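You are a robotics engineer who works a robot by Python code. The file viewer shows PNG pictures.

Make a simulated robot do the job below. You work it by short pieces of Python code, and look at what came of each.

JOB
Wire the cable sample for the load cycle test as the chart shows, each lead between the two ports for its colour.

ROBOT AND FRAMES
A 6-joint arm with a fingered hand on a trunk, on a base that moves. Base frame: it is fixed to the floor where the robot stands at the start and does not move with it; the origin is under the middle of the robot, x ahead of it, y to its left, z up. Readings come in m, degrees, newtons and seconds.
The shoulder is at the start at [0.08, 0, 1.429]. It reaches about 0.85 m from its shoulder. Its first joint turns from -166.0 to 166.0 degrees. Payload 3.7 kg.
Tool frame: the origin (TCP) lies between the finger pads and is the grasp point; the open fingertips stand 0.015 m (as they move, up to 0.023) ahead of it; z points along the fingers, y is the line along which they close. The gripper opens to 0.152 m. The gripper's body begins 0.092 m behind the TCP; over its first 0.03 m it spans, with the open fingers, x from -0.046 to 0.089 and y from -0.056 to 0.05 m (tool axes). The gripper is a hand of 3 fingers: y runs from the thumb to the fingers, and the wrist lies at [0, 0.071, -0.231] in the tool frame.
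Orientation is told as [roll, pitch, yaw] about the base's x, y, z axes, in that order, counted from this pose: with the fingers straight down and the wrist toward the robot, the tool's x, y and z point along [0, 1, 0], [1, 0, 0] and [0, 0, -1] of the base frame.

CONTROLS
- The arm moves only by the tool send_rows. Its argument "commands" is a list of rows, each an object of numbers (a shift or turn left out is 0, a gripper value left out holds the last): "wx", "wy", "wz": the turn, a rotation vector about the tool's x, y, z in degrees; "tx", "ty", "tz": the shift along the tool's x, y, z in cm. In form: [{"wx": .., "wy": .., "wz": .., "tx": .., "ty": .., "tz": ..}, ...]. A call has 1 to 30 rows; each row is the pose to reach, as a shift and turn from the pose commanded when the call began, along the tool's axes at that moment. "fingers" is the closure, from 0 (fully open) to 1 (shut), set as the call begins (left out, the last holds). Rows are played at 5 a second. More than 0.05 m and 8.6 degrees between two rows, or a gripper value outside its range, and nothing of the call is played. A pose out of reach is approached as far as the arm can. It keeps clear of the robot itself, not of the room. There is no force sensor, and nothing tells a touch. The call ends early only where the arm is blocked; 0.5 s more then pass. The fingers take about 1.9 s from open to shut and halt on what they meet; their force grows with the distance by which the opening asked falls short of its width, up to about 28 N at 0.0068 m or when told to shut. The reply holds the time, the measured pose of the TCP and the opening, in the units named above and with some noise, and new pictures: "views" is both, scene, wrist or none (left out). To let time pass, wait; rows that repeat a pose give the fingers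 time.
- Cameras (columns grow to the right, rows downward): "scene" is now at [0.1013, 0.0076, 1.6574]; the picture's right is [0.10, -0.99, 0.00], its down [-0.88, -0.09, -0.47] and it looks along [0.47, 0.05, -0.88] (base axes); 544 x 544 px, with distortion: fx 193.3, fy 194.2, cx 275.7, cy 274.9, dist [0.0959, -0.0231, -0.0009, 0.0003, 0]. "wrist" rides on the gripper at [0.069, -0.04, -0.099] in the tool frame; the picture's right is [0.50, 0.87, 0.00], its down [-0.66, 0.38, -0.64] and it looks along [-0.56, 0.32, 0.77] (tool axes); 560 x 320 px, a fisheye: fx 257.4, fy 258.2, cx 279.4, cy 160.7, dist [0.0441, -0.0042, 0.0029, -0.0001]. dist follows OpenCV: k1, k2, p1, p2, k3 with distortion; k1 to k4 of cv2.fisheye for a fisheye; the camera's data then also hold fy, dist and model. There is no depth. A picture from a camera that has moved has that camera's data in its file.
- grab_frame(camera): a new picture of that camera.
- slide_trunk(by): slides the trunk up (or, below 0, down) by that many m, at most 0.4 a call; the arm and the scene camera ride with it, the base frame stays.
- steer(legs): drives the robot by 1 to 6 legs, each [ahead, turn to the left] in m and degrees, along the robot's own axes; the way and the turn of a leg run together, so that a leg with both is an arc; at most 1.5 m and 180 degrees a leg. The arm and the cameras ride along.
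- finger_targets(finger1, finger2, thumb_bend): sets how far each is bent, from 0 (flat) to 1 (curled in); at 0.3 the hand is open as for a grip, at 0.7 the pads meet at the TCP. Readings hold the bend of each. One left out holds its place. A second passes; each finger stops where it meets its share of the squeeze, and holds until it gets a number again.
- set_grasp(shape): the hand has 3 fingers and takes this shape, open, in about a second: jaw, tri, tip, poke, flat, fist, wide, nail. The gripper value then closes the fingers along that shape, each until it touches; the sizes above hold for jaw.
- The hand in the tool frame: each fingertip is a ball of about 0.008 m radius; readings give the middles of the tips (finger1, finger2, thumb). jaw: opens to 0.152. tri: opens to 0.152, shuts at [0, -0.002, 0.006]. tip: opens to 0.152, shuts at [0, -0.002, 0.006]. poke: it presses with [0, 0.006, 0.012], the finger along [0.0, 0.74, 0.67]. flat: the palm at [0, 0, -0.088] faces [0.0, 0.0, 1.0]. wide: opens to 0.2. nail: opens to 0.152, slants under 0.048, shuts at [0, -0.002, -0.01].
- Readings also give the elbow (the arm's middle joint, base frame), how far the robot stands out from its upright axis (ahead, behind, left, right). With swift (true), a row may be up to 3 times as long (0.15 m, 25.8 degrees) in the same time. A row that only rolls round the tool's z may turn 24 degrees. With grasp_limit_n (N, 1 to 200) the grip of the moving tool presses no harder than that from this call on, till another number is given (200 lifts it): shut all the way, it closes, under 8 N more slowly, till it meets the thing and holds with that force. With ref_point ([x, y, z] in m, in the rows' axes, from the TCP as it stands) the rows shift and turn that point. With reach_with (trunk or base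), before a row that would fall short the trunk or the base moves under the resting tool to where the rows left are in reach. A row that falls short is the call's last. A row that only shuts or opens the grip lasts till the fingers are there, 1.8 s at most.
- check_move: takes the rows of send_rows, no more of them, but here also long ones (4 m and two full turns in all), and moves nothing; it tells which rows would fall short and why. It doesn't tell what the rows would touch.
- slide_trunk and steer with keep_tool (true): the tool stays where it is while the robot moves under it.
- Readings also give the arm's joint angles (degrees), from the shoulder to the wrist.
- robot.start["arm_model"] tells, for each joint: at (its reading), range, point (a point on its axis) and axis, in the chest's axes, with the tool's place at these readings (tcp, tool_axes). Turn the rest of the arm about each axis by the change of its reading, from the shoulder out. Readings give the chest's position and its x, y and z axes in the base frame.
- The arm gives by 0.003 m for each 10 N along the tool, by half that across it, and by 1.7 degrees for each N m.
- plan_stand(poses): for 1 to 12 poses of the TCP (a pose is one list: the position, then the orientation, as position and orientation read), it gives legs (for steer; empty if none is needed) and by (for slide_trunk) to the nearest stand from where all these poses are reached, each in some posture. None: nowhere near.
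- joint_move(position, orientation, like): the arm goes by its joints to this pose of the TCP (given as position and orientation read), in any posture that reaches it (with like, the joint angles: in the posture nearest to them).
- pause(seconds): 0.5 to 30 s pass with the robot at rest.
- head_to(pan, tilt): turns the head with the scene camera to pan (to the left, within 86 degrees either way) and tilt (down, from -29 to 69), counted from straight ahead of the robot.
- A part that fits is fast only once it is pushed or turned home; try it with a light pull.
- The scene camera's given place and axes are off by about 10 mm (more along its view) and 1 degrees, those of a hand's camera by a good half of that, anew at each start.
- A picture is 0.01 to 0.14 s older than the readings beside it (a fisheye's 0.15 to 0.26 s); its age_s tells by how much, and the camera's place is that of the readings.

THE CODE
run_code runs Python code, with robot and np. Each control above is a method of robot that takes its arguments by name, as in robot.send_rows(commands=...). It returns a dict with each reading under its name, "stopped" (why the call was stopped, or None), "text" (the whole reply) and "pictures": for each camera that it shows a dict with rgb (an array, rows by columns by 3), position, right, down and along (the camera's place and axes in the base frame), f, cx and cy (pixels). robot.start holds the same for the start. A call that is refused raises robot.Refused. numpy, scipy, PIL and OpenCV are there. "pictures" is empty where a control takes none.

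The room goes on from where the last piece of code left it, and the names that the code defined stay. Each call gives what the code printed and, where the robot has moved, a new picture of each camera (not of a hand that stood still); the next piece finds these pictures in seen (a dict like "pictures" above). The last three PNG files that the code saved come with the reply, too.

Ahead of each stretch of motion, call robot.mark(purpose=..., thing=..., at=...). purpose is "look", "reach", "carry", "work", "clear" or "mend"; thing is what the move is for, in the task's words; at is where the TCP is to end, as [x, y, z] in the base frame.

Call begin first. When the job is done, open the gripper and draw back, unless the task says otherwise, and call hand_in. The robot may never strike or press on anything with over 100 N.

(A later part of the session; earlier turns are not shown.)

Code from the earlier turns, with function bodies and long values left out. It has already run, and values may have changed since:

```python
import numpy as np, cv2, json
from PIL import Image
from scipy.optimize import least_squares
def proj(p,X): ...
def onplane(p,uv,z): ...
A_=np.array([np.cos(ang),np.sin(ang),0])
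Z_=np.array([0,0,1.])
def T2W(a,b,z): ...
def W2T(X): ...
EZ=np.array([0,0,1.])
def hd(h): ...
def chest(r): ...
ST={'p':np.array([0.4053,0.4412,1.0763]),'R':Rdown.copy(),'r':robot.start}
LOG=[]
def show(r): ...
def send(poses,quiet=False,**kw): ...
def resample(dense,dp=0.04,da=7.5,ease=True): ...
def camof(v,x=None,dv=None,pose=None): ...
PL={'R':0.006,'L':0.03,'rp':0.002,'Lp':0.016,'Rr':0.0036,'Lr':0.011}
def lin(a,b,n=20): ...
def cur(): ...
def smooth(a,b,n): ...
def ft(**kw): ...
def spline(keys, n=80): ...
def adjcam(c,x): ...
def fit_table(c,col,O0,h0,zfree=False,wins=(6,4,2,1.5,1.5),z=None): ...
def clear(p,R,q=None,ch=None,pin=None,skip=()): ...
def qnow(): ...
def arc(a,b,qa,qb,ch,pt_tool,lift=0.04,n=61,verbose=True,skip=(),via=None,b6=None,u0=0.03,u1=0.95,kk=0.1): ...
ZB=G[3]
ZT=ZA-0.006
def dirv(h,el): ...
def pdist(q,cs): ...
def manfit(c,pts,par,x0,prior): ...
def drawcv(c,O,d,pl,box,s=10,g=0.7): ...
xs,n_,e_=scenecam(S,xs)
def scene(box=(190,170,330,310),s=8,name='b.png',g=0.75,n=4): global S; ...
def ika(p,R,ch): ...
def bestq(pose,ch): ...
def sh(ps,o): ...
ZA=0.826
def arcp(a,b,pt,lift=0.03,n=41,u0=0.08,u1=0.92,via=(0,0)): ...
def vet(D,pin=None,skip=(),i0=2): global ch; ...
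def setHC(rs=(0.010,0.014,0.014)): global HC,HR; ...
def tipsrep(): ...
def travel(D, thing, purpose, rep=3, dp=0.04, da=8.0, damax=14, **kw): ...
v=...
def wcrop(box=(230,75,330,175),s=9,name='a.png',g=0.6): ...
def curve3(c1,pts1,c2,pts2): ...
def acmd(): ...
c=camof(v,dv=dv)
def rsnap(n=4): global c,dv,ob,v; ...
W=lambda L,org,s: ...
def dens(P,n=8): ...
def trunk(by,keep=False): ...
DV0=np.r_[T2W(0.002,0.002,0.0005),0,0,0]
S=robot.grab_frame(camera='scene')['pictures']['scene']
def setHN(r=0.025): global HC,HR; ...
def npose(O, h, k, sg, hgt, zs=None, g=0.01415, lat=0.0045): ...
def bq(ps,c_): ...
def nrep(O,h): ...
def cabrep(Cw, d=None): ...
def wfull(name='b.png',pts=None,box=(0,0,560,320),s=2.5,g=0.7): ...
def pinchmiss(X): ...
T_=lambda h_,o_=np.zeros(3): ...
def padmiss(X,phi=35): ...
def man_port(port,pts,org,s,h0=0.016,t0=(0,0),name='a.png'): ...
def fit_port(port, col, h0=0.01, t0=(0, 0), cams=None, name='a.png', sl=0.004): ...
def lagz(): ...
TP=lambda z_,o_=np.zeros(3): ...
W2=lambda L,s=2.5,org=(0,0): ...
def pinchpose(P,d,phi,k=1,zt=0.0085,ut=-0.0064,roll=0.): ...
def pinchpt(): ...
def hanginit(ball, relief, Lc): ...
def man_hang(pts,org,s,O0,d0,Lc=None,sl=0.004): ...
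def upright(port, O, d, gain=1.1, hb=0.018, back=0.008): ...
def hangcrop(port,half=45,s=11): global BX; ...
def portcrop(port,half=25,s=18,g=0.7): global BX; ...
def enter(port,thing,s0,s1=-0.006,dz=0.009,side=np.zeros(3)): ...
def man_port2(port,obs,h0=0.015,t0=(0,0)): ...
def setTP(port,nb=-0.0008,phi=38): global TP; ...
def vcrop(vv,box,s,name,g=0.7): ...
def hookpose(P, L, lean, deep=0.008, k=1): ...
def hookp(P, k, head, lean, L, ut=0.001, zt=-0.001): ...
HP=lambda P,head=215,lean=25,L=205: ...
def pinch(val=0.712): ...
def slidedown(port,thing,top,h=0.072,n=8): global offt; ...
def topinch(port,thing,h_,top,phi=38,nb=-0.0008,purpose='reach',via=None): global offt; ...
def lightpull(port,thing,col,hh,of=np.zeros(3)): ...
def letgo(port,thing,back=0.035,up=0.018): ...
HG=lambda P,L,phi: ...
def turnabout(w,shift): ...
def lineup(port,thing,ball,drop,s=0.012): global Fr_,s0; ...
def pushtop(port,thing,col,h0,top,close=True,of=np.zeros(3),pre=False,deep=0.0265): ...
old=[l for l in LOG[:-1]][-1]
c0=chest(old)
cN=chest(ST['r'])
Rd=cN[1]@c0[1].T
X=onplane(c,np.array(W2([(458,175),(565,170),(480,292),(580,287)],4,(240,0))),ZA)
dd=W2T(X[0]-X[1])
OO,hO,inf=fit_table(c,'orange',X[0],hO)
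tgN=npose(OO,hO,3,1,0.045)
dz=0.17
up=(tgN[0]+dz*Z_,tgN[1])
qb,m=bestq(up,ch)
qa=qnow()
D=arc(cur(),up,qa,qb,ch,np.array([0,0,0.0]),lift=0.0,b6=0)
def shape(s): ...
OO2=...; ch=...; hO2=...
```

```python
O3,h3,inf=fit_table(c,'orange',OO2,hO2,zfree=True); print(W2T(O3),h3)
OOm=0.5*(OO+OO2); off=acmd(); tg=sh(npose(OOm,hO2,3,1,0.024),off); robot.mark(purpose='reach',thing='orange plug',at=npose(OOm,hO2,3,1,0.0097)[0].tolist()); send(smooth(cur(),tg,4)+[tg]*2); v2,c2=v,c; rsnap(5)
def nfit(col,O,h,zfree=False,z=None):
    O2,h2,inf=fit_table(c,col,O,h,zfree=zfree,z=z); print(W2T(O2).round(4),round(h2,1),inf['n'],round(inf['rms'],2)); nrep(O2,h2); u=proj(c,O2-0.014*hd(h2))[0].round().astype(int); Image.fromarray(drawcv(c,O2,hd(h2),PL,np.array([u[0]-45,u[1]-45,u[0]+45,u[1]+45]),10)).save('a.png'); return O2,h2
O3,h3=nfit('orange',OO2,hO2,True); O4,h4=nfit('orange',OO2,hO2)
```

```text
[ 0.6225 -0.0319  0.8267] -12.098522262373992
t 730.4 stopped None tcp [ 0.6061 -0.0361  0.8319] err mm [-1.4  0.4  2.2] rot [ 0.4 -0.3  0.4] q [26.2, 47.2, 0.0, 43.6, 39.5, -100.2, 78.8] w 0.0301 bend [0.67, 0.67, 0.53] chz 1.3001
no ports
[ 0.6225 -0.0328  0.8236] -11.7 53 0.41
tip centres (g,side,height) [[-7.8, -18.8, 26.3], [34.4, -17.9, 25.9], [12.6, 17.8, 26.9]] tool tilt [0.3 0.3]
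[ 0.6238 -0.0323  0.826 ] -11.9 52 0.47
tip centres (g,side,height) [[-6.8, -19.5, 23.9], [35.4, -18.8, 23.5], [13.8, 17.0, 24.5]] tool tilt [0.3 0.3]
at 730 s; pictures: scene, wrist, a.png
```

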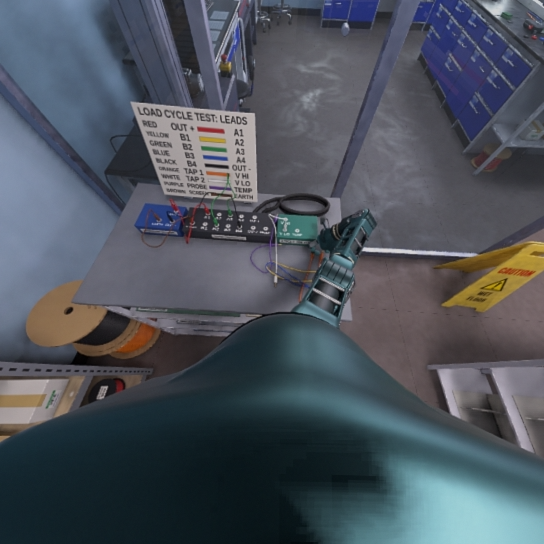

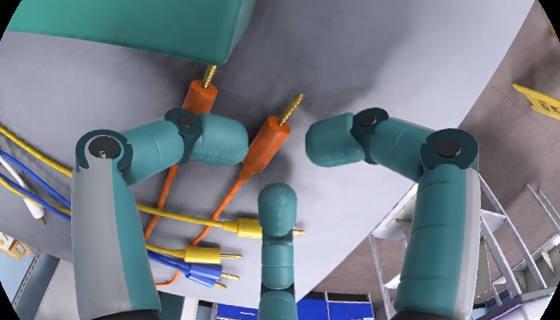

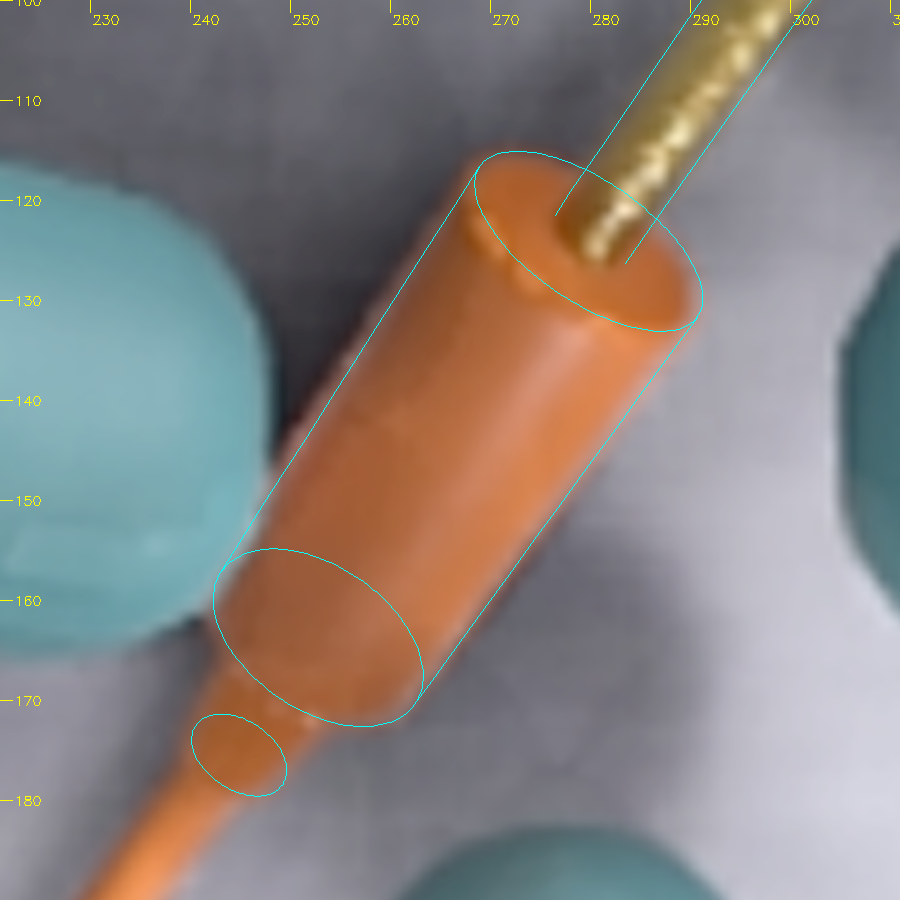

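```python
X1=O4+0.0008*hd(-12)+0.0396*hd(78); O1,h1,inf=fit_table(c2,'orange',X1,-11.5); print(W2T(O1),h1,inf['n'],inf['rms'],W2T(X1))
off=acmd(); tg=sh(npose(X1,-11.5,3,1,0.024),off); mid=(0.5*(cur()[0]+tg[0])+0.006*Z_,tg[1]); D=spline([cur(),mid,tg]); vet(D+[npose(X1,-11.5,3,1,0.0097)])
robot.mark(purpose='reach',thing='orange plug',at=npose(X1,-11.5,3,1,0.0097)[0].tolist()); send(resample(D,dp=0.012)+[tg]*2); rsnap(5); O3,h3=nfit('orange',X1,-11.5,True); O4,h4=nfit('orange',X1,-11.5)
```

```text
[0.6301 0.0062 0.826 ] -9.660589649865187 49 0.06374767745972809 [0.6328 0.0062 0.826 ]
q end [ 22.  46.   0.  43.  39. -96.  81.] margin 14.7 min|q6| 96.0 {'table': (1, 0, 80), 'box': (1, 1, 80), 'chart': (250, 19, 80), 'plugs': (82, 19, 80)}
t 731.9 stopped None tcp [0.6143 0.0045 0.8301] err mm [-2.7  0.2  0.1] rot [ 0.4 -0.3  0.2] q [21.8, 44.5, 0.0, 48.8, 40.2, -99.6, 83.6] w 0.0301 bend [0.67, 0.67, 0.53] chz 1.3001
no ports
[0.6294 0.0076 0.8211] -9.0 38 0.34
tip centres (g,side,height) [[-8.0, -16.6, 27.2], [34.2, -14.1, 26.8], [11.1, 20.7, 27.8]] tool tilt [0.3 0.4]
[0.6322 0.0088 0.826 ] -8.3 38 0.55
tip centres (g,side,height) [[-5.1, -18.4, 22.3], [37.0, -15.4, 21.9], [13.5, 19.1, 22.9]] tool tilt [0.3 0.4]
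at 732 s; pictures: scene, wrist, a.png
```

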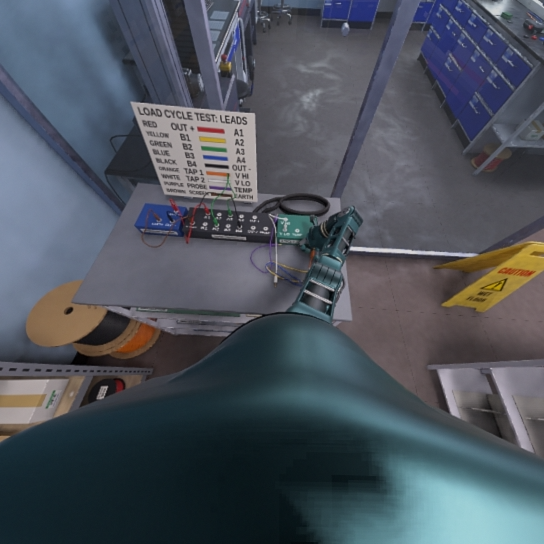

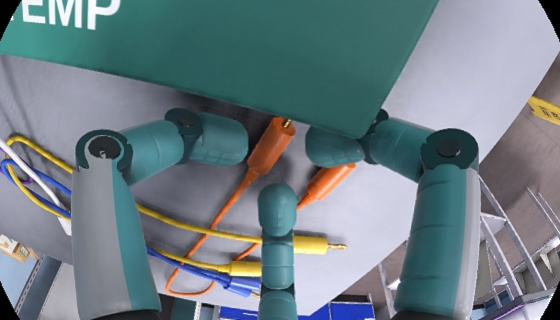

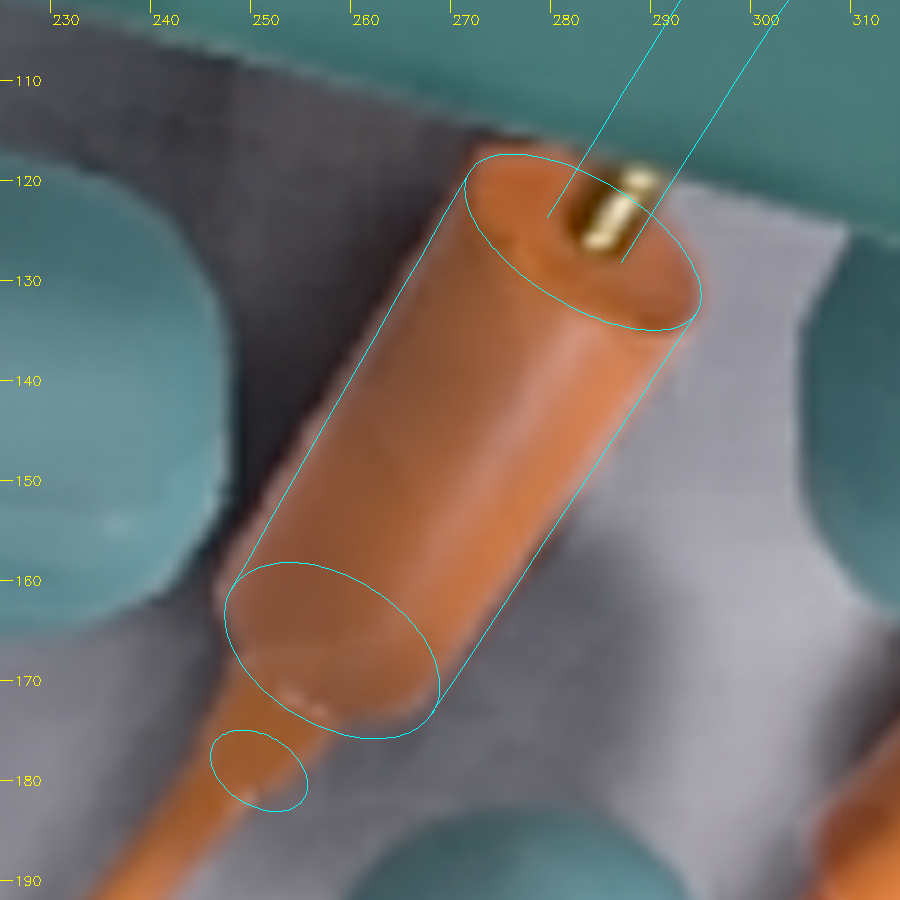

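```python
tg=(cur()[0]-0.0145*Z_-0.0012*hd(80)+0.0005*hd(-10),cur()[1]); send(smooth(cur(),tg,5)+[tg]*2); tipsrep(); rsnap(4); O4,h4=nfit('orange',O4,h4)
```

```text
t 733.4 stopped None tcp [0.6149 0.0036 0.819 ] err mm [-2.4  0.6  3.5] rot [ 0.3 -0.4  0.2] q [21.8, 45.2, 0.0, 44.5, 39.9, -96.8, 81.2] w 0.0306 bend [0.67, 0.67, 0.53] chz 1.3002
tips [[20.9, 12.6, -10.2], [-21.3, 11.8, -10.0], [0.4, -23.9, -10.6]] gap 41.8
no ports
[0.6312 0.0084 0.826 ] -8.4 26 0.47
tip centres (g,side,height) [[-6.3, -18.0, 9.6], [35.8, -15.0, 9.3], [12.3, 19.5, 10.2]] tool tilt [0.3 0.3]
at 733 s; pictures: scene, wrist, a.png
```

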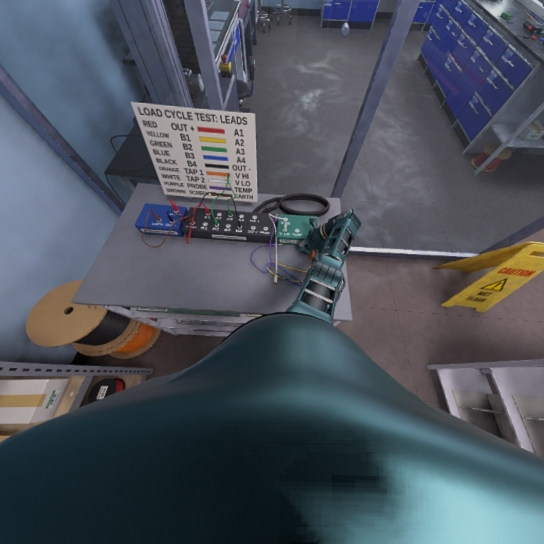

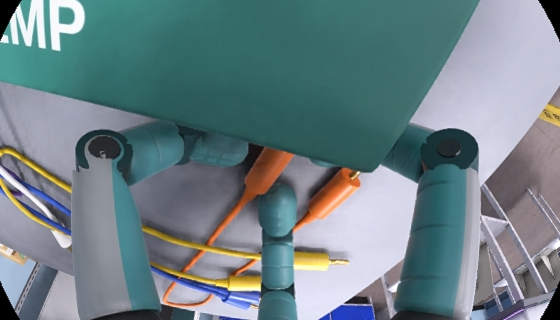

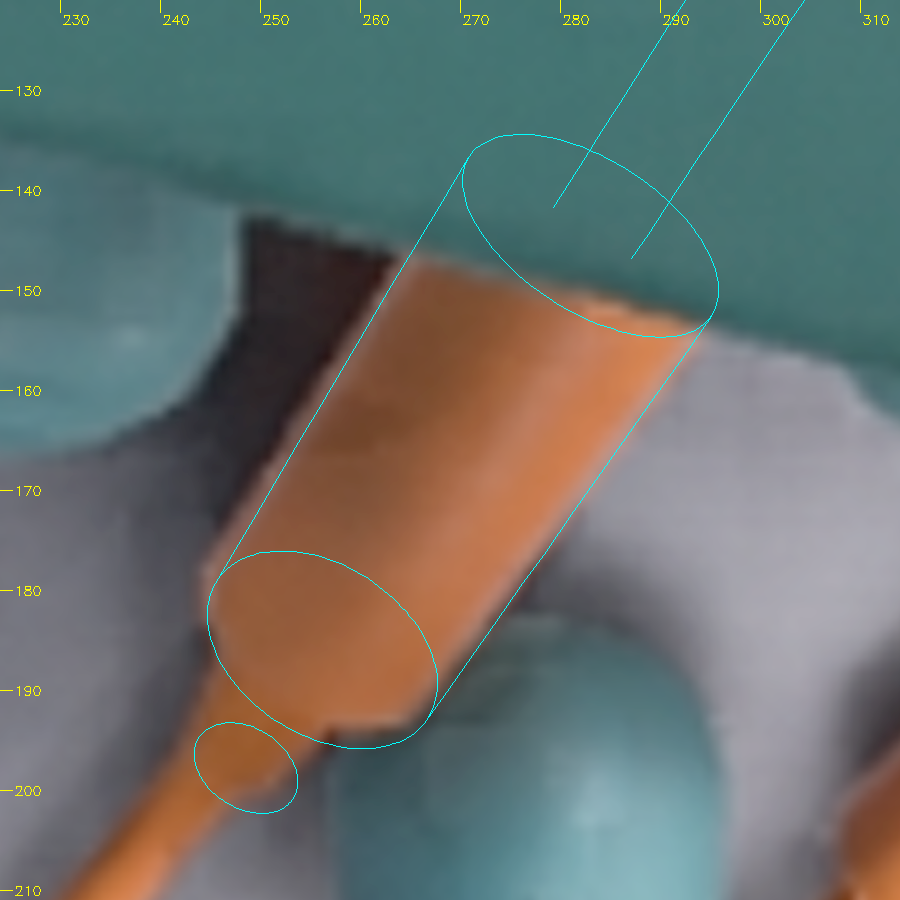

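```python
robot.mark(purpose='reach',thing='orange plug',at=cur()[0].tolist()); send([cur()],fingers=1,grasp_limit_n=5); tipsrep()
p0,R0_=cur(); robot.mark(purpose='carry',thing='orange plug onto the green box',at=(p0+0.072*Z_).tolist())
send([(p0+z*Z_-0.05*z*A_,R0_) for z in np.arange(0.008,0.0721,0.008)]); tipsrep(); rsnap(2); wcrop((220,90,330,230),7,'a.png',0.8)
```

```text
t 734.1 stopped None tcp [0.6153 0.0034 0.8189] err mm [-1.9  0.3  3.4] rot [ 0.3 -0.4  0.2] q [21.8, 45.2, 0.0, 44.5, 39.9, -96.7, 81.1] w 0.0202 bend [0.71, 0.71, 0.58] chz 1.3001
tips [[14.8, 9.3, -10.6], [-16.3, 8.7, -9.9], [-0.7, -17.4, -9.9]] gap 30.4
t 736.5 stopped None tcp [0.6126 0.0028 0.888 ] err mm [-1.1 -0.2  0.5] rot [ 0.3 -0.4  0.2] q [22.0, 44.5, 0.0, 61.2, 42.3, -109.0, 91.7] w 0.0172 bend [0.72, 0.72, 0.58] chz 1.3001
tips [[13.9, 8.2, -9.3], [-14.2, 7.9, -8.9], [-0.7, -17.4, -9.9]] gap 28.7
no ports
at 737 s; pictures: scene, wrist, a.png
```

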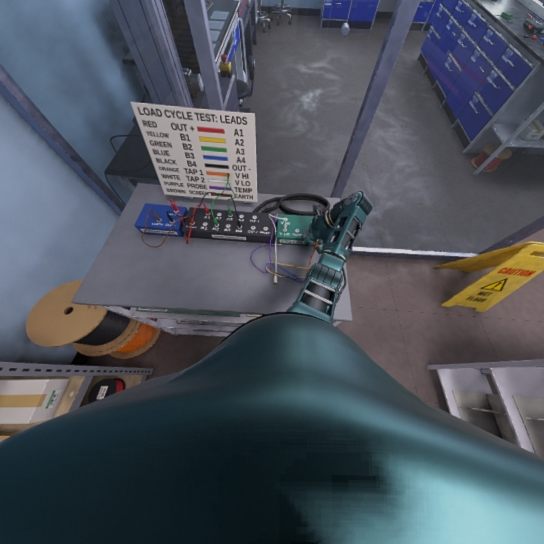

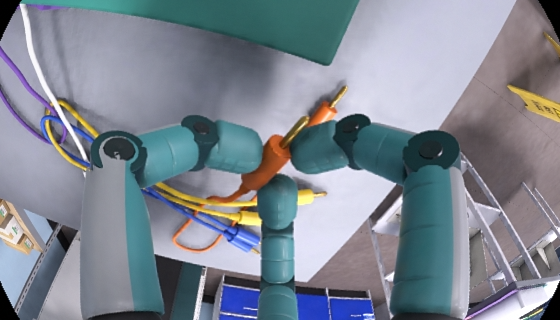

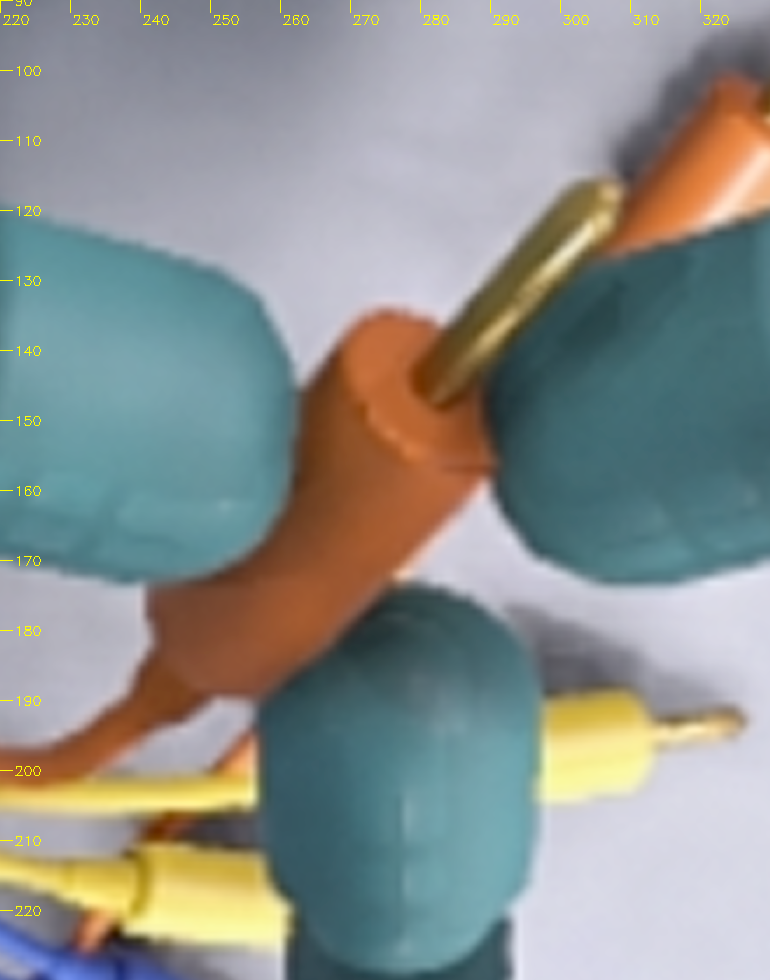

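```python
def stage(thing,Os,hs,via=None,hgt=0.0115):
    off=acmd(); tg=sh(npose(Os,hs,3,1,hgt,zs=ZB),off); ov=(tg[0]+0.009*Z_+0.007*hd(hs),tg[1]); D=spline([cur()]+(via or [])+[ov,tg]); m_,c_=vet(D)
    if m_<0: return False
    robot.mark(purpose='carry',thing=thing+' onto the green box',at=tg[0].tolist()); send(resample(D,dp=0.014,da=5)+[tg]*2); tipsrep(); rsnap(2); wcrop((220,90,330,230),7,'a.png',0.8); return True
print(bq(npose(T2W(0.703,0.024,0),-25,3,1,0.0115,zs=ZB),ch)); stage('orange plug',T2W(0.703,0.024,0),-25)
```

```text
(20, [22, -80, 92])
out of reach
at 737 s; pictures: none, as the robot has not moved
```

```python
stage('orange plug',T2W(0.698,0.022,0),-33)
```

```text
q end [ 17.  53.   0.  40.  39. -83. 104.] margin 6.4 min|q6| 82.0 {'table': (53, 0, 79), 'box': (0, 0, 79), 'chart': (211, 16, 63), 'plugs': (46, 16, 77)}
t 739.0 stopped None tcp [0.6789 0.0234 0.8733] err mm [-2.5 -0.5  1.3] rot [ 0.2 -0.1  0.4] q [17.4, 52.5, 0.0, 41.8, 38.9, -83.8, 103.9] w 0.0173 bend [0.72, 0.72, 0.58] chz 1.3001
tips [[13.9, 8.2, -9.3], [-13.9, 7.5, -10.5], [-0.7, -17.4, -9.9]] gap 28.2
rings {'PROBE': 19, 'VLO': 27, 'TEMP': 15, 'VHI': 31} dv [ 5.8 -0.4  0.8] [ 0.06 -0.01  0.1 ] med 0.11 actual-cmd [ 3.5 -1.6  4.6]
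at 739 s; pictures: scene, wrist, a.png
```

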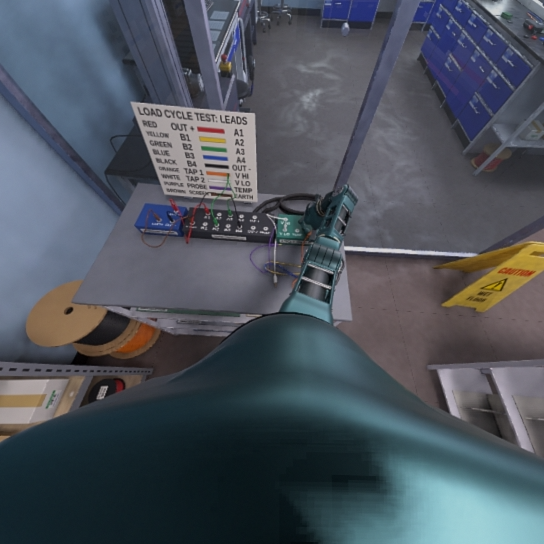

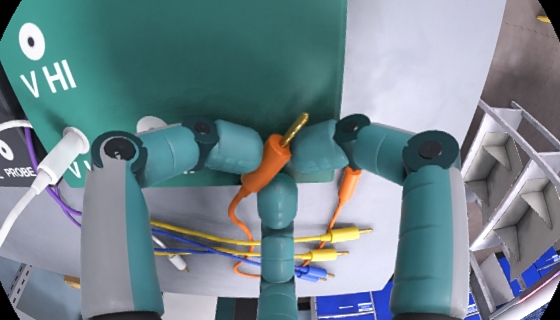

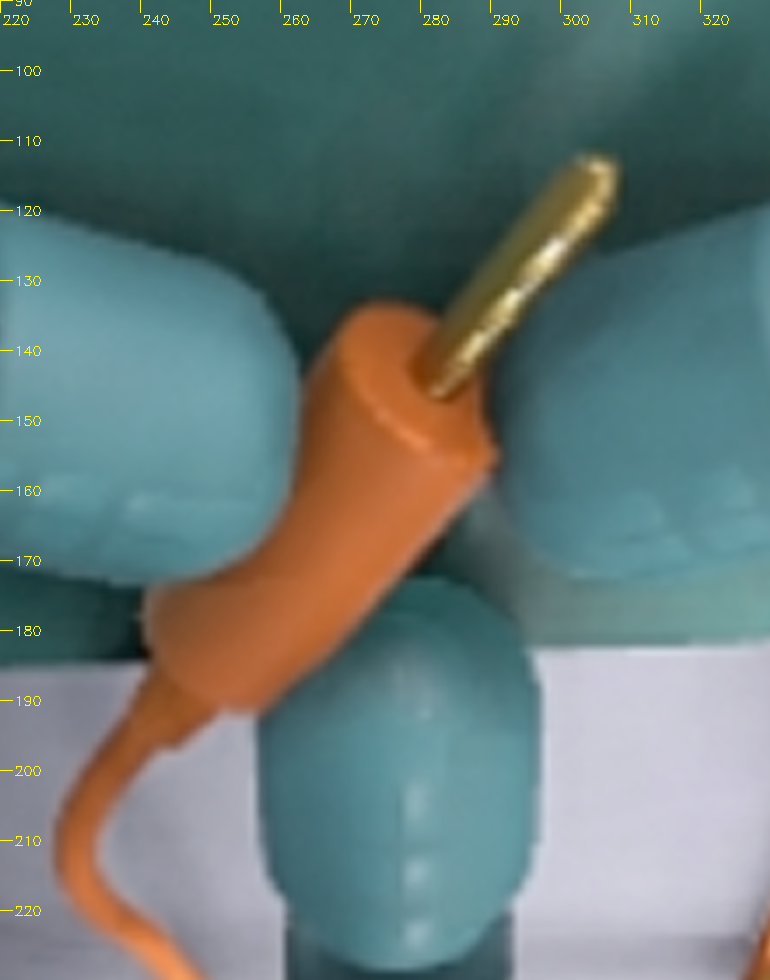

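```python
def unstage(thing,down=0.002):
    p0,R0_=cur(); a0=(p0-down*Z_,R0_); send([a0,a0],quiet=True); a1=(a0[0]+0.05*Z_-0.012*A_,R0_)
    robot.mark(purpose='clear',thing=thing+' on the green box',at=a1[0].tolist()); send([a0]*2,fingers=0.80,quiet=True); send(smooth(a0,a1,5)+[a1]*2,grasp_limit_n=200); rsnap(4); wfull('a.png',box=(140,40,420,300),s=4,g=0.85)
unstage('orange plug'); v1,c1=v,c
```

```text
t 743.5 stopped None tcp [0.6675 0.0222 0.9214] err mm [-1.8 -1.7  1.4] rot [ 0.2 -0.1  0.4] q [17.8, 50.0, 0.0, 57.4, 38.9, -94.3, 111.8] w 0.0301 bend [0.68, 0.68, 0.53] chz 1.3001
rings {'TAP2': 15, 'PROBE': 36, 'VLO': 27, 'TEMP': 36, 'VHI': 16} dv [ 5.6 -0.8  1.7] [-0.01 -0.01 -0.03] med 0.12 actual-cmd [ 2.9 -2.6  4.5]
at 744 s; pictures: scene, wrist, a.png
```

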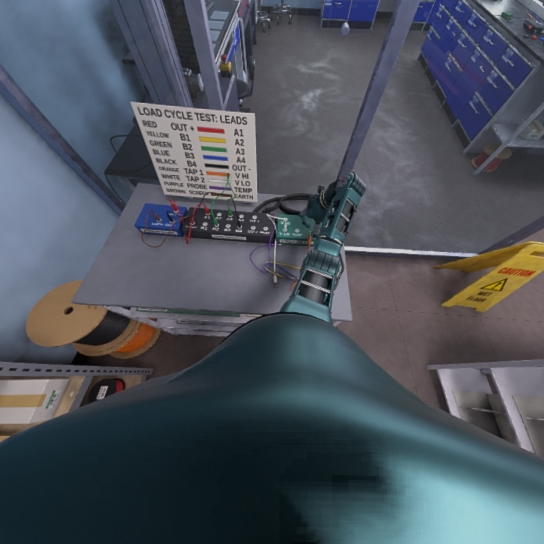

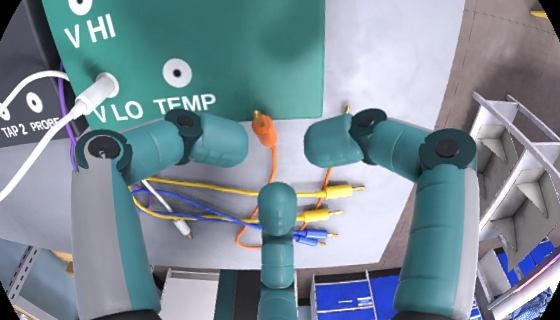

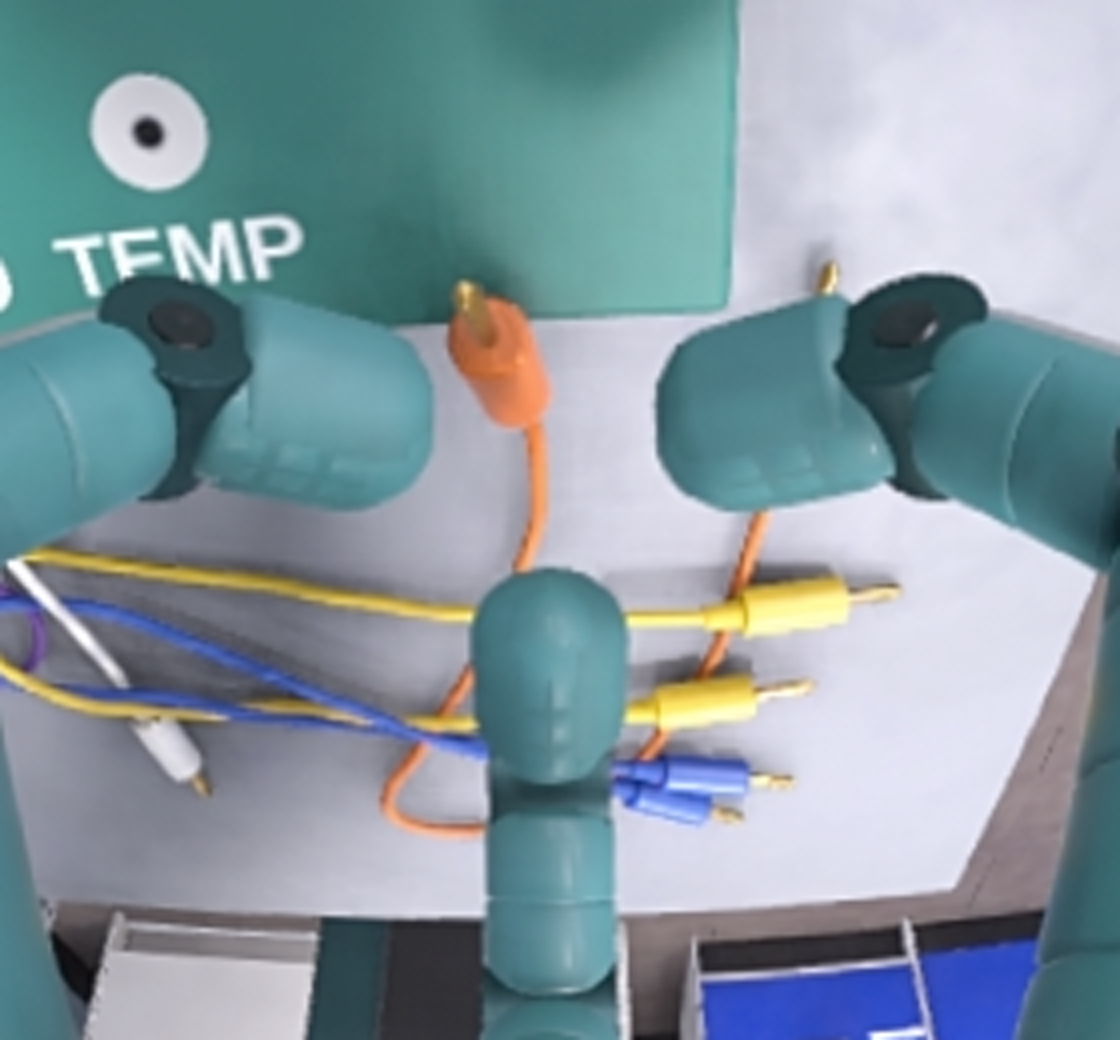

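```python
rsnap(4); wcrop((235,95,295,185),11,'a.png',0.8); scene((270,215,340,300),12,'b.png',n=6); Sc=adjcam(S,xs)
E=onplane(c,np.array(W2([(400,326),(560,315),(725,308)],4,(140,40))),ZB); print(W2T(E).round(4))
```

```text
rings {'TAP2': 15, 'PROBE': 36, 'VLO': 27, 'TEMP': 36, 'VHI': 16} dv [ 5.6 -0.8  1.7] [-0.01 -0.01 -0.03] med 0.12 actual-cmd [ 2.9 -2.6  4.5]
[[ 0.664   0.0473  0.873 ]
 [ 0.6649  0.0205  0.873 ]
 [ 0.6653 -0.0068  0.873 ]]
at 744 s; pictures: a.png, b.png
```

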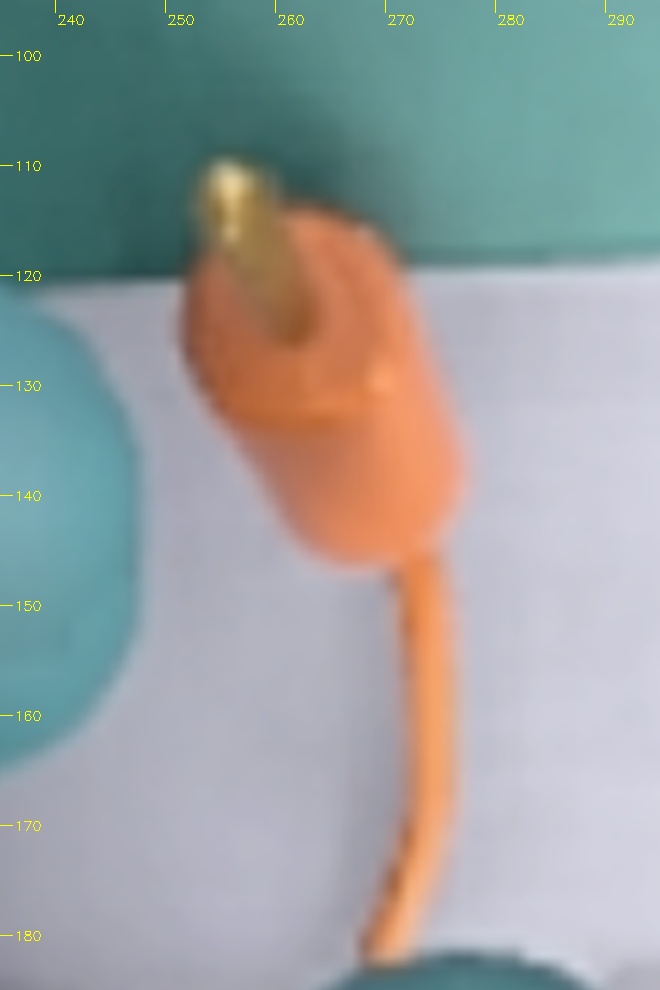

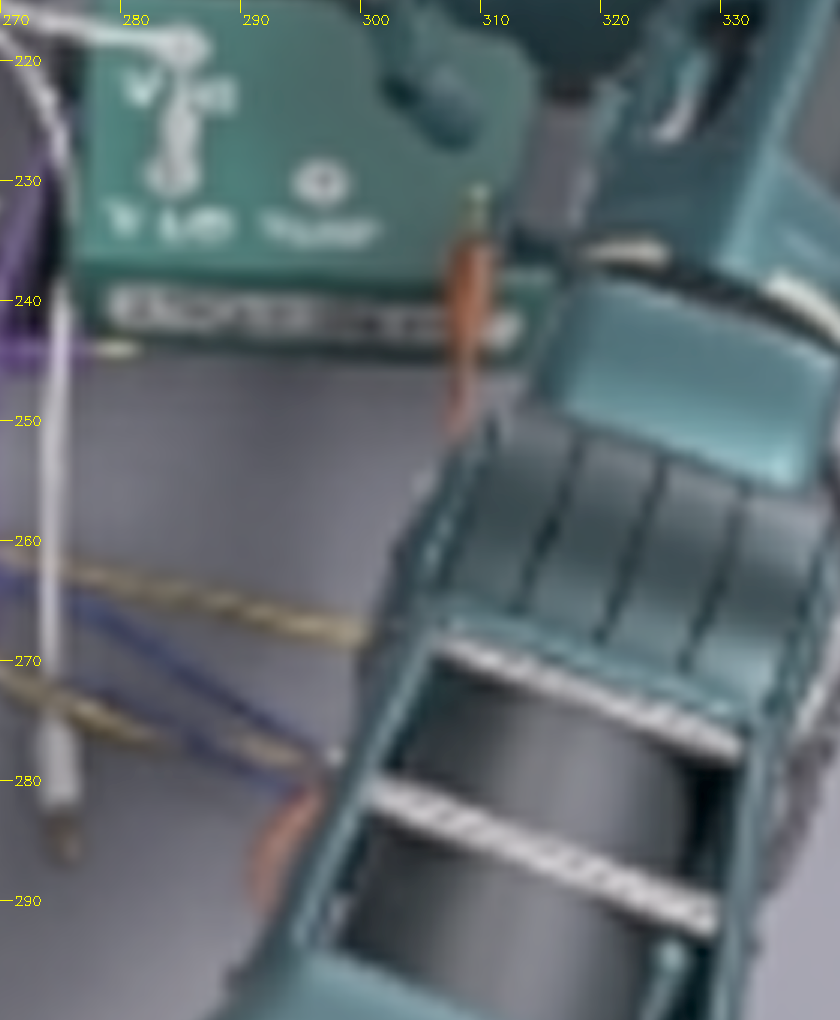

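```python
def man_free(pts,org,s,O0,h0,el0,name='a.png',sp=0.015):
    P={k:[(org[0]+q[0]/s,org[1]+q[1]/s) for q in pts[k]] for k in pts}; par=lambda x:(O0+x[:3],dirv(h0+x[3]*1000,el0+x[4]*1000),PL)
    x=manfit(c,P,par,np.zeros(5),lambda x:np.r_[x[:3]/sp,x[3:]/0.025]); O,d,_=par(x); print('O',W2T(O).round(4),'h,el',round(h0+x[3]*1000,1),round(el0+x[4]*1000,1))
    u=proj(c,O-0.012*d)[0].round().astype(int); Image.fromarray(drawcv(c,O,d,PL,np.array([u[0]-45,max(0,u[1]-45),u[0]+45,max(0,u[1]-45)+90]),9)).save(name); return O,d
O,d=man_free({'front':[(180,325),(200,260),(310,202),(380,245),(400,330),(370,395),(290,418),(215,400)],'side':[(425,330),(455,420),(245,455),(285,520)],'back':[(470,470),(445,535),(360,568),(300,540)],'apex':[(232,160),(200,185),(265,175)]},(235,95),11,T2W(0.665,0.03,0.881),5,35)
print(W2T(O-0.0383*d))
pw=W([(420,560),(432,680),(432,790),(410,880),(385,955)],(235,95),11); ps_=W([(480,190),(472,245),(462,345),(458,400),(453,440),(440,520),(420,620)],(270,215),12); print(curve3(c,pw,Sc,ps_).round(4)); print(W2T(onplane(c,np.array(pw),0.822)).round(4))
```

```text
manfit [ 6.5 -2.4  8.9  0.7  1.9] sd [0.7 0.6 1.4 0.4 0.5] rms 0.23
O [0.6718 0.0309 0.8899] h,el 5.7 36.9
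[0.6414 0.0279 0.8669]
[[0.6146 0.0283 0.8357 0.0027]
 [0.591  0.0288 0.8221 0.3363]
 [0.586  0.0289 0.8314 0.6082]
 [0.5816 0.031  0.8383 0.3778]
 [0.5784 0.0332 0.8443 0.0462]]
[[0.6044 0.0291 0.822 ]
 [0.5909 0.0288 0.822 ]
 [0.5777 0.0295 0.822 ]
 [0.5663 0.0322 0.822 ]
 [0.5564 0.0353 0.822 ]]
at 744 s; pictures: a.png
```

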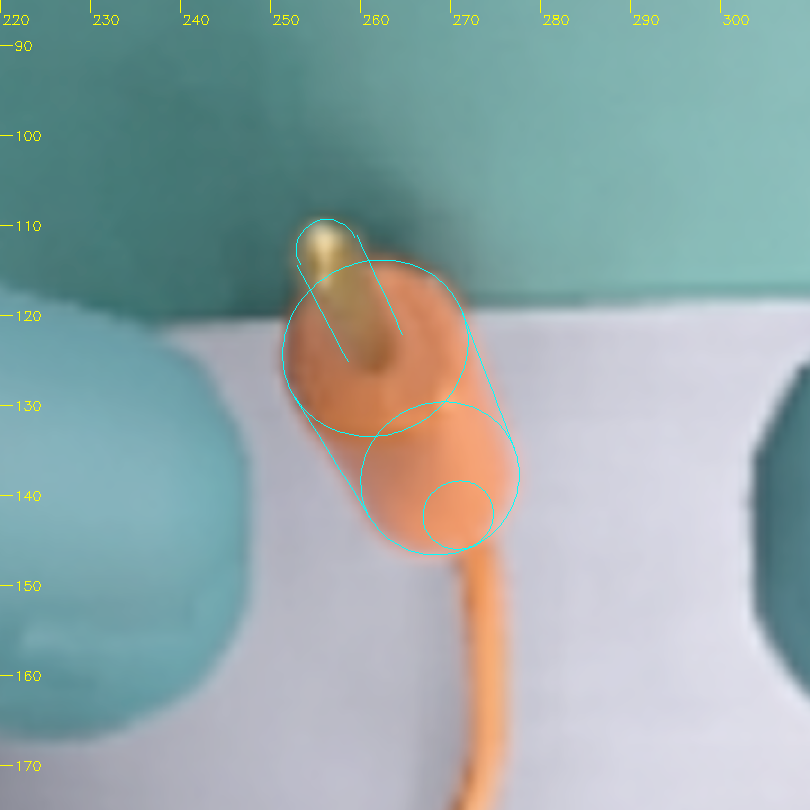

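```python
Cg=np.array([T2W(*x) for x in [(0.666,0.031,0.8816),(0.636,0.028,0.8585),(0.620,0.028,0.846),(0.60,0.028,0.834),(0.58,0.029,0.826)]])
Pk=T2W(0.617,0.028,0.844); dk=dirv(2,34); tgk=pinchpose(Pk,dk,64); print(bq(tgk,ch)); setHC((0.03,0.018,0.018)); print(clear(*tgk))
n_=Z_-dk*dk[2]; n_/=np.linalg.norm(n_); hv=(tgk[0]+0.030*Z_-0.022*A_,tgk[1]); qb,m=bestq(hv,ch); print([q.round() for q in ika(*hv,ch)],qnow().round())
D=arcp(cur(),hv,0.008*EZ,lift=0.0); m_,c_=vet(D)
```

```text
(24, [92, -91, 17])
{'table': (11, 8), 'box': (4, 0), 'chart': (297, 0), 'plugs': (111, 0)}
[array([ 30.,   9.,   0., 102.,  48., -97.,  21.]), array([  30.,    9.,    0.,  102., -132.,   97., -159.])] [ 18.  50.   0.  57.  39. -94. 112.]
q end [ 30.   9.   0. 102.  48. -97.  21.] margin 13.5 min|q6| 94.0 {'table': (41, 8, 40), 'box': (25, 12, 16), 'chart': (226, 19, 11), 'plugs': (66, 16, 5)}
at 744 s; pictures: none, as the robot has not moved
```

```python
tgk=pinchpose(Pk,dk,61); hv=(tgk[0]+0.026*Z_-0.026*A_,tgk[1]); K_=1
robot.mark(purpose='reach',thing='orange lead near its plug',at=tgk[0].tolist()); shape('jaw')
a1=(cur()[0]+0.008*Z_-0.04*A_,lin(cur(),hv,6)[1][1]); D=spline([cur(),a1,hv]); setHC((0.05,0.05,0.05)); m_,c_=vet(D)
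if m_>2 and c_>3: travel(D,'orange lead near its plug','reach',rep=2,fingers=0.865,da=7); ft(finger1=0.53); rsnap(4); v2,c2=v,c; wfull('a.png',pts=Cg,box=(180,30,420,230),s=5,g=0.85)
```

```text
t 744.5 stopped None tcp [0.6677 0.0223 0.9214] err mm [-1.7 -1.6  1.4] rot [ 0.2 -0.1  0.4] q [17.8, 50.0, 0.0, 57.3, 38.9, -94.3, 111.8] w 0.146 bend [0.31, 0.31, 0.32] chz 1.3001
q end [ 31.   7.   0. 101.  50. -94.  17.] margin 10.7 min|q6| 94.0 {'table': (21, 8, 79), 'box': (30, 12, 2), 'chart': (206, 15, 2), 'plugs': (42, 14, 2)}
t 747.9 stopped None tcp [0.5839 0.0278 0.8818] err mm [-2.4 -0.1  2.2] rot [ 0.1 -0.2  0.1] q [30.9, 6.8, 0.0, 102.0, 50.0, -94.1, 17.4] w 0.0205 bend [0.65, 0.65, 0.65] chz 1.3001
t 748.8 stopped None tcp [0.5839 0.0281 0.8819] err mm [-2.5  0.3  2.3] rot [ 0.2 -0.2  0.1] q [30.9, 6.9, 0.0, 102.1, 49.9, -94.1, 17.5] w 0.0366 bend [0.54, 0.65, 0.65] chz 1.3001
tips r,z [(0.0393, 0.0058), (0.0177, 0.0063), (0.0187, 0.0054)]
too few ring points
at 749 s; pictures: scene, wrist, a.png
```

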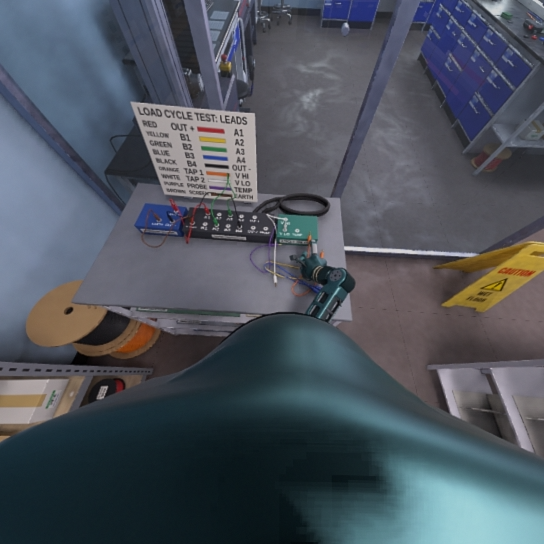

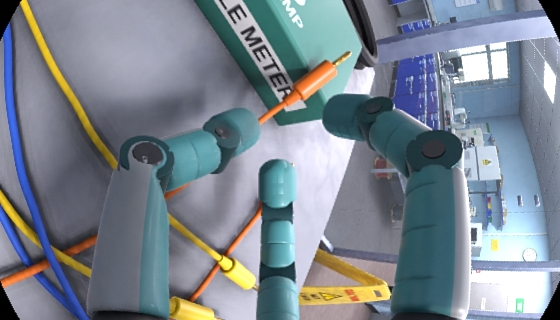

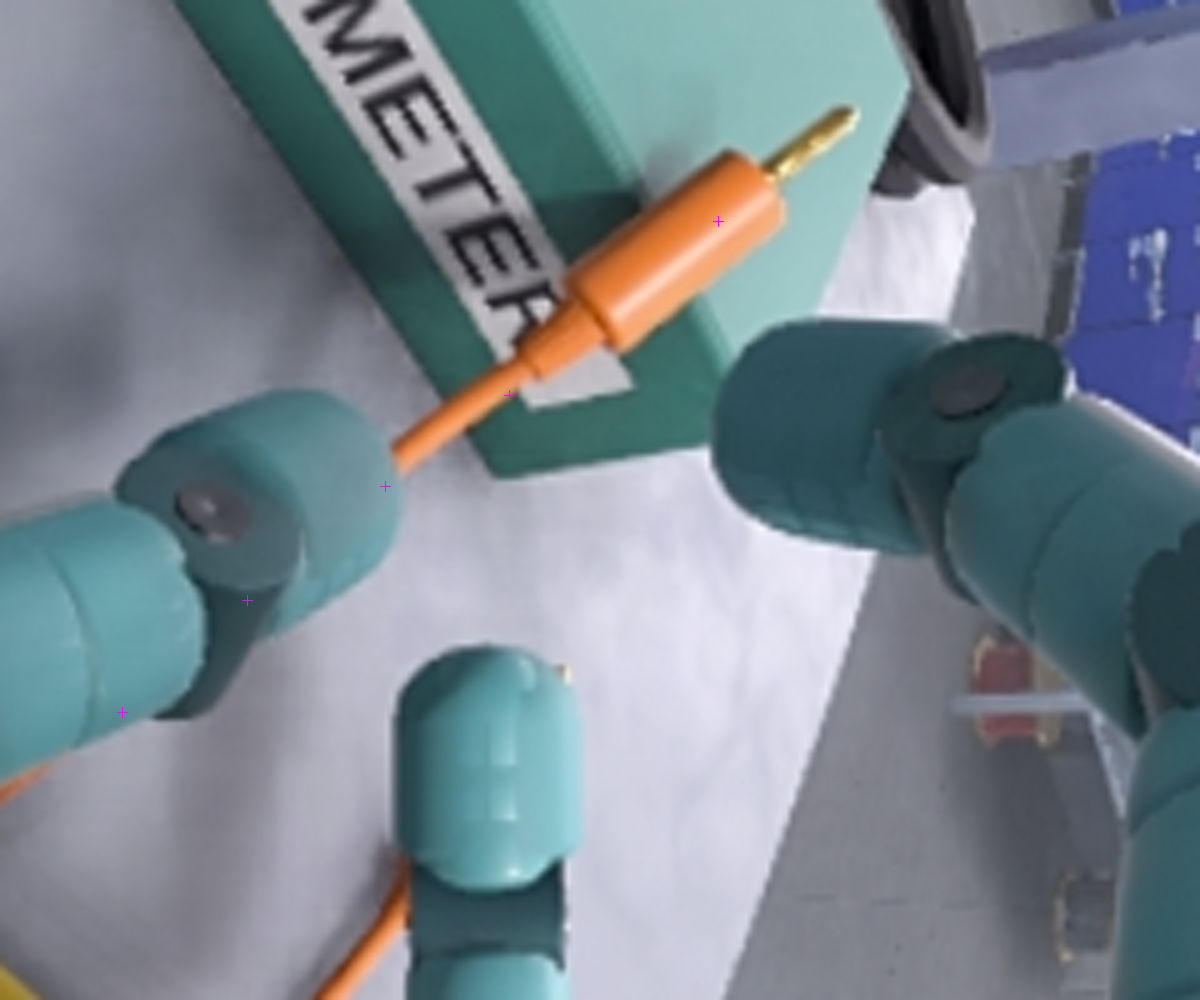

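```python
def edgecal(obs,dv0):
    # obs: list of (pixel, point on line, direction or None); fits a camera shift
    def res(x):
        cc=camof(v,dv=np.r_[x,dv0[3:]]); out=[]
        for u,P,dd in obs:
            out+=list((proj(cc,P)[0]-u)/0.5) if dd is None else [pdist(np.array(u),[proj(cc,P+np.outer(np.linspace(-0.2,0.2,81),dd))])/0.5]
        return np.r_[out,(x-dv0[:3])/0.003]
    s=least_squares(res,dv0[:3],x_scale=0.001); print('shift',(W2T(s.x)*1000).round(1),'sd',(np.sqrt(np.diag(np.linalg.inv(s.jac.T@s.jac)))*1000).round(1),'res',s.fun.round(1)); return np.r_[s.x,dv0[3:]]
w=lambda L:W2(L,5,(180,30)); bdir=T2W(-0.018,1,0)
GB=lambda z:T2W(0.6648,-0.0068,z)
dvx=edgecal([(np.array(u),GB(ZT),bdir) for u in w([(180,10),(330,232),(440,395)])]+[(np.array(w([(497,478)])[0]),GB(ZT),None)]+[(np.array(u),GB(ZT),T2W(1,0.018,0)) for u in w([(700,446)])],DV0); print(W2T(DV0[:3]))
cx=camof(v,dv=dvx); pn=w([(850,117),(760,185),(590,315),(530,365),(470,410),(400,460)]); 
p1=W([(232,180),(290,315),(370,470),(405,520),(420,560),(432,680),(432,790)],(235,95),11)
print(curve3(cx,pn,c1,p1).round(4)); print(curve3(c,pn,c1,p1).round(4))
O,d=man_free({'side':[(600,248),(660,200),(710,160),(650,325),(720,270),(770,228)],'front':[(735,151),(765,175),(785,212)],'back':[(565,280),(615,352)],'apex':[(857,113)],'rel':[(517,350),(543,378)]},(180,30),5,T2W(0.67,0.031,0.886),5,37,name='b.png'); print(W2T(O-0.0383*d))
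```

```text
shift [ 4.4 11.7 -4.9] sd [1.  2.2 1.8] res [-3.8 -4.  -3.5 18.3 23.1 37.4  2.2  2.5 -1.8]
[0.002  0.002  0.0005]
[[ 0.6864  0.0435  0.8931 20.3055]
 [ 0.6774  0.0406  0.88   10.4651]
 [ 0.6574  0.0368  0.8574  0.7962]
 [ 0.6488  0.0358  0.8504  0.0721]
 [ 0.6403  0.0357  0.844   0.8236]
 [ 0.6318  0.0353  0.8358  0.6971]]
[[0.6857 0.0332 0.8978 2.4345]
 [0.6717 0.0323 0.887  0.5695]
 [0.6491 0.03   0.867  0.6553]
 [0.6408 0.0291 0.8603 0.784 ]
 [0.6327 0.029  0.8543 0.7201]
 [0.6245 0.0286 0.8464 0.5895]]
manfit [-2.3  5.5  3.3  3.6  6.2] sd [0.5 0.6 0.4 1.5 1.4] rms 0.27
O [0.6654 0.0348 0.8893] h,el 8.6 43.2
[0.6378 0.0306 0.8631]
at 749 s; pictures: b.png
```

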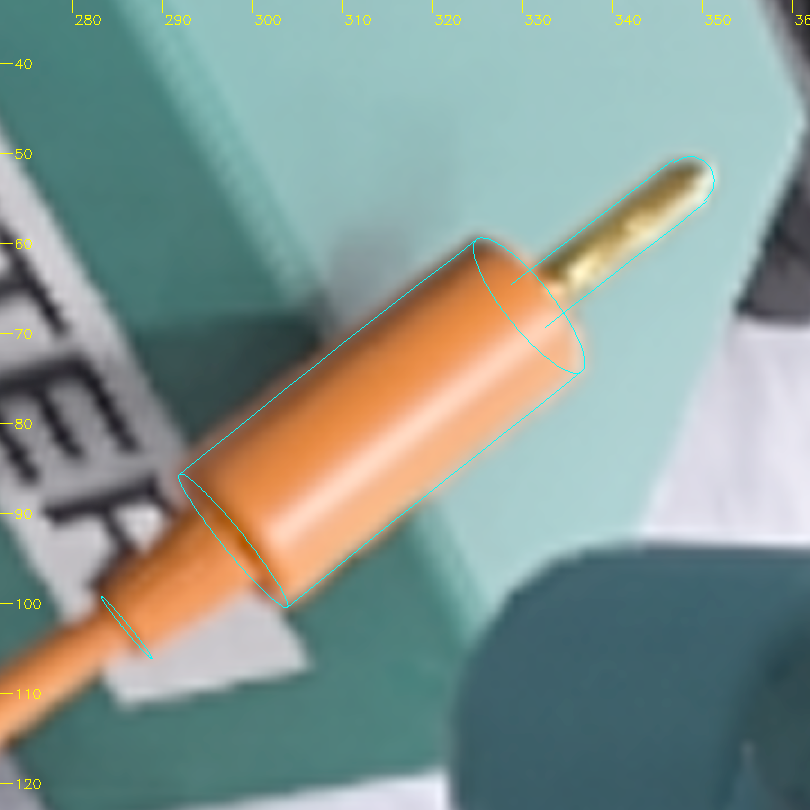

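```python
Cg=np.array([T2W(*x) for x in [(0.6717,0.0323,0.887),(0.649,0.030,0.867),(0.641,0.029,0.8603),(0.6327,0.029,0.8538),(0.6245,0.0286,0.8464),(0.612,0.0285,0.837),(0.595,0.0288,0.828),(0.58,0.0295,0.823)]])
Pk=T2W(0.6245,0.0287,0.8466); dk=dirv(3,39); off=acmd(); tg=sh(pinchpose(Pk,dk,64,zt=0.008),off); setHC((0.039,0.018,0.018)); D=spline([cur(),(tg[0]+0.010*Z_-0.012*A_,tg[1]),tg]); m_,c_=vet(D)
robot.mark(purpose='reach',thing='orange lead near its plug',at=tg[0].tolist()); send(resample(D,dp=0.01,da=5)+[tg]*2); rsnap(4); cabrep(Cg); wfull('a.png',pts=dens(Cg)[::10],box=(200,60,400,200),s=6,g=0.85)
```

```text
q end [ 29.  11.   0.  88.  50. -86.  10.] margin 21.1 min|q6| 86.0 {'table': (8, 8, 77), 'box': (4, 0, 79), 'chart': (292, 0, 75), 'plugs': (107, 0, 79)}
t 750.6 stopped None tcp [0.6178 0.0271 0.8533] err mm [-2.5  0.3  1. ] rot [ 0.3 -0.2  0.1] q [29.2, 11.0, 0.0, 88.9, 50.9, -86.5, 9.9] w 0.038 bend [0.53, 0.65, 0.65] chz 1.3001
no ports
cable from pair middle: side -0.5 above 0.0 | tip heights over table [68.2 23.6 24. ] dist [np.float64(20.8), np.float64(16.3), np.float64(15.4)]
at 751 s; pictures: scene, wrist, a.png
```

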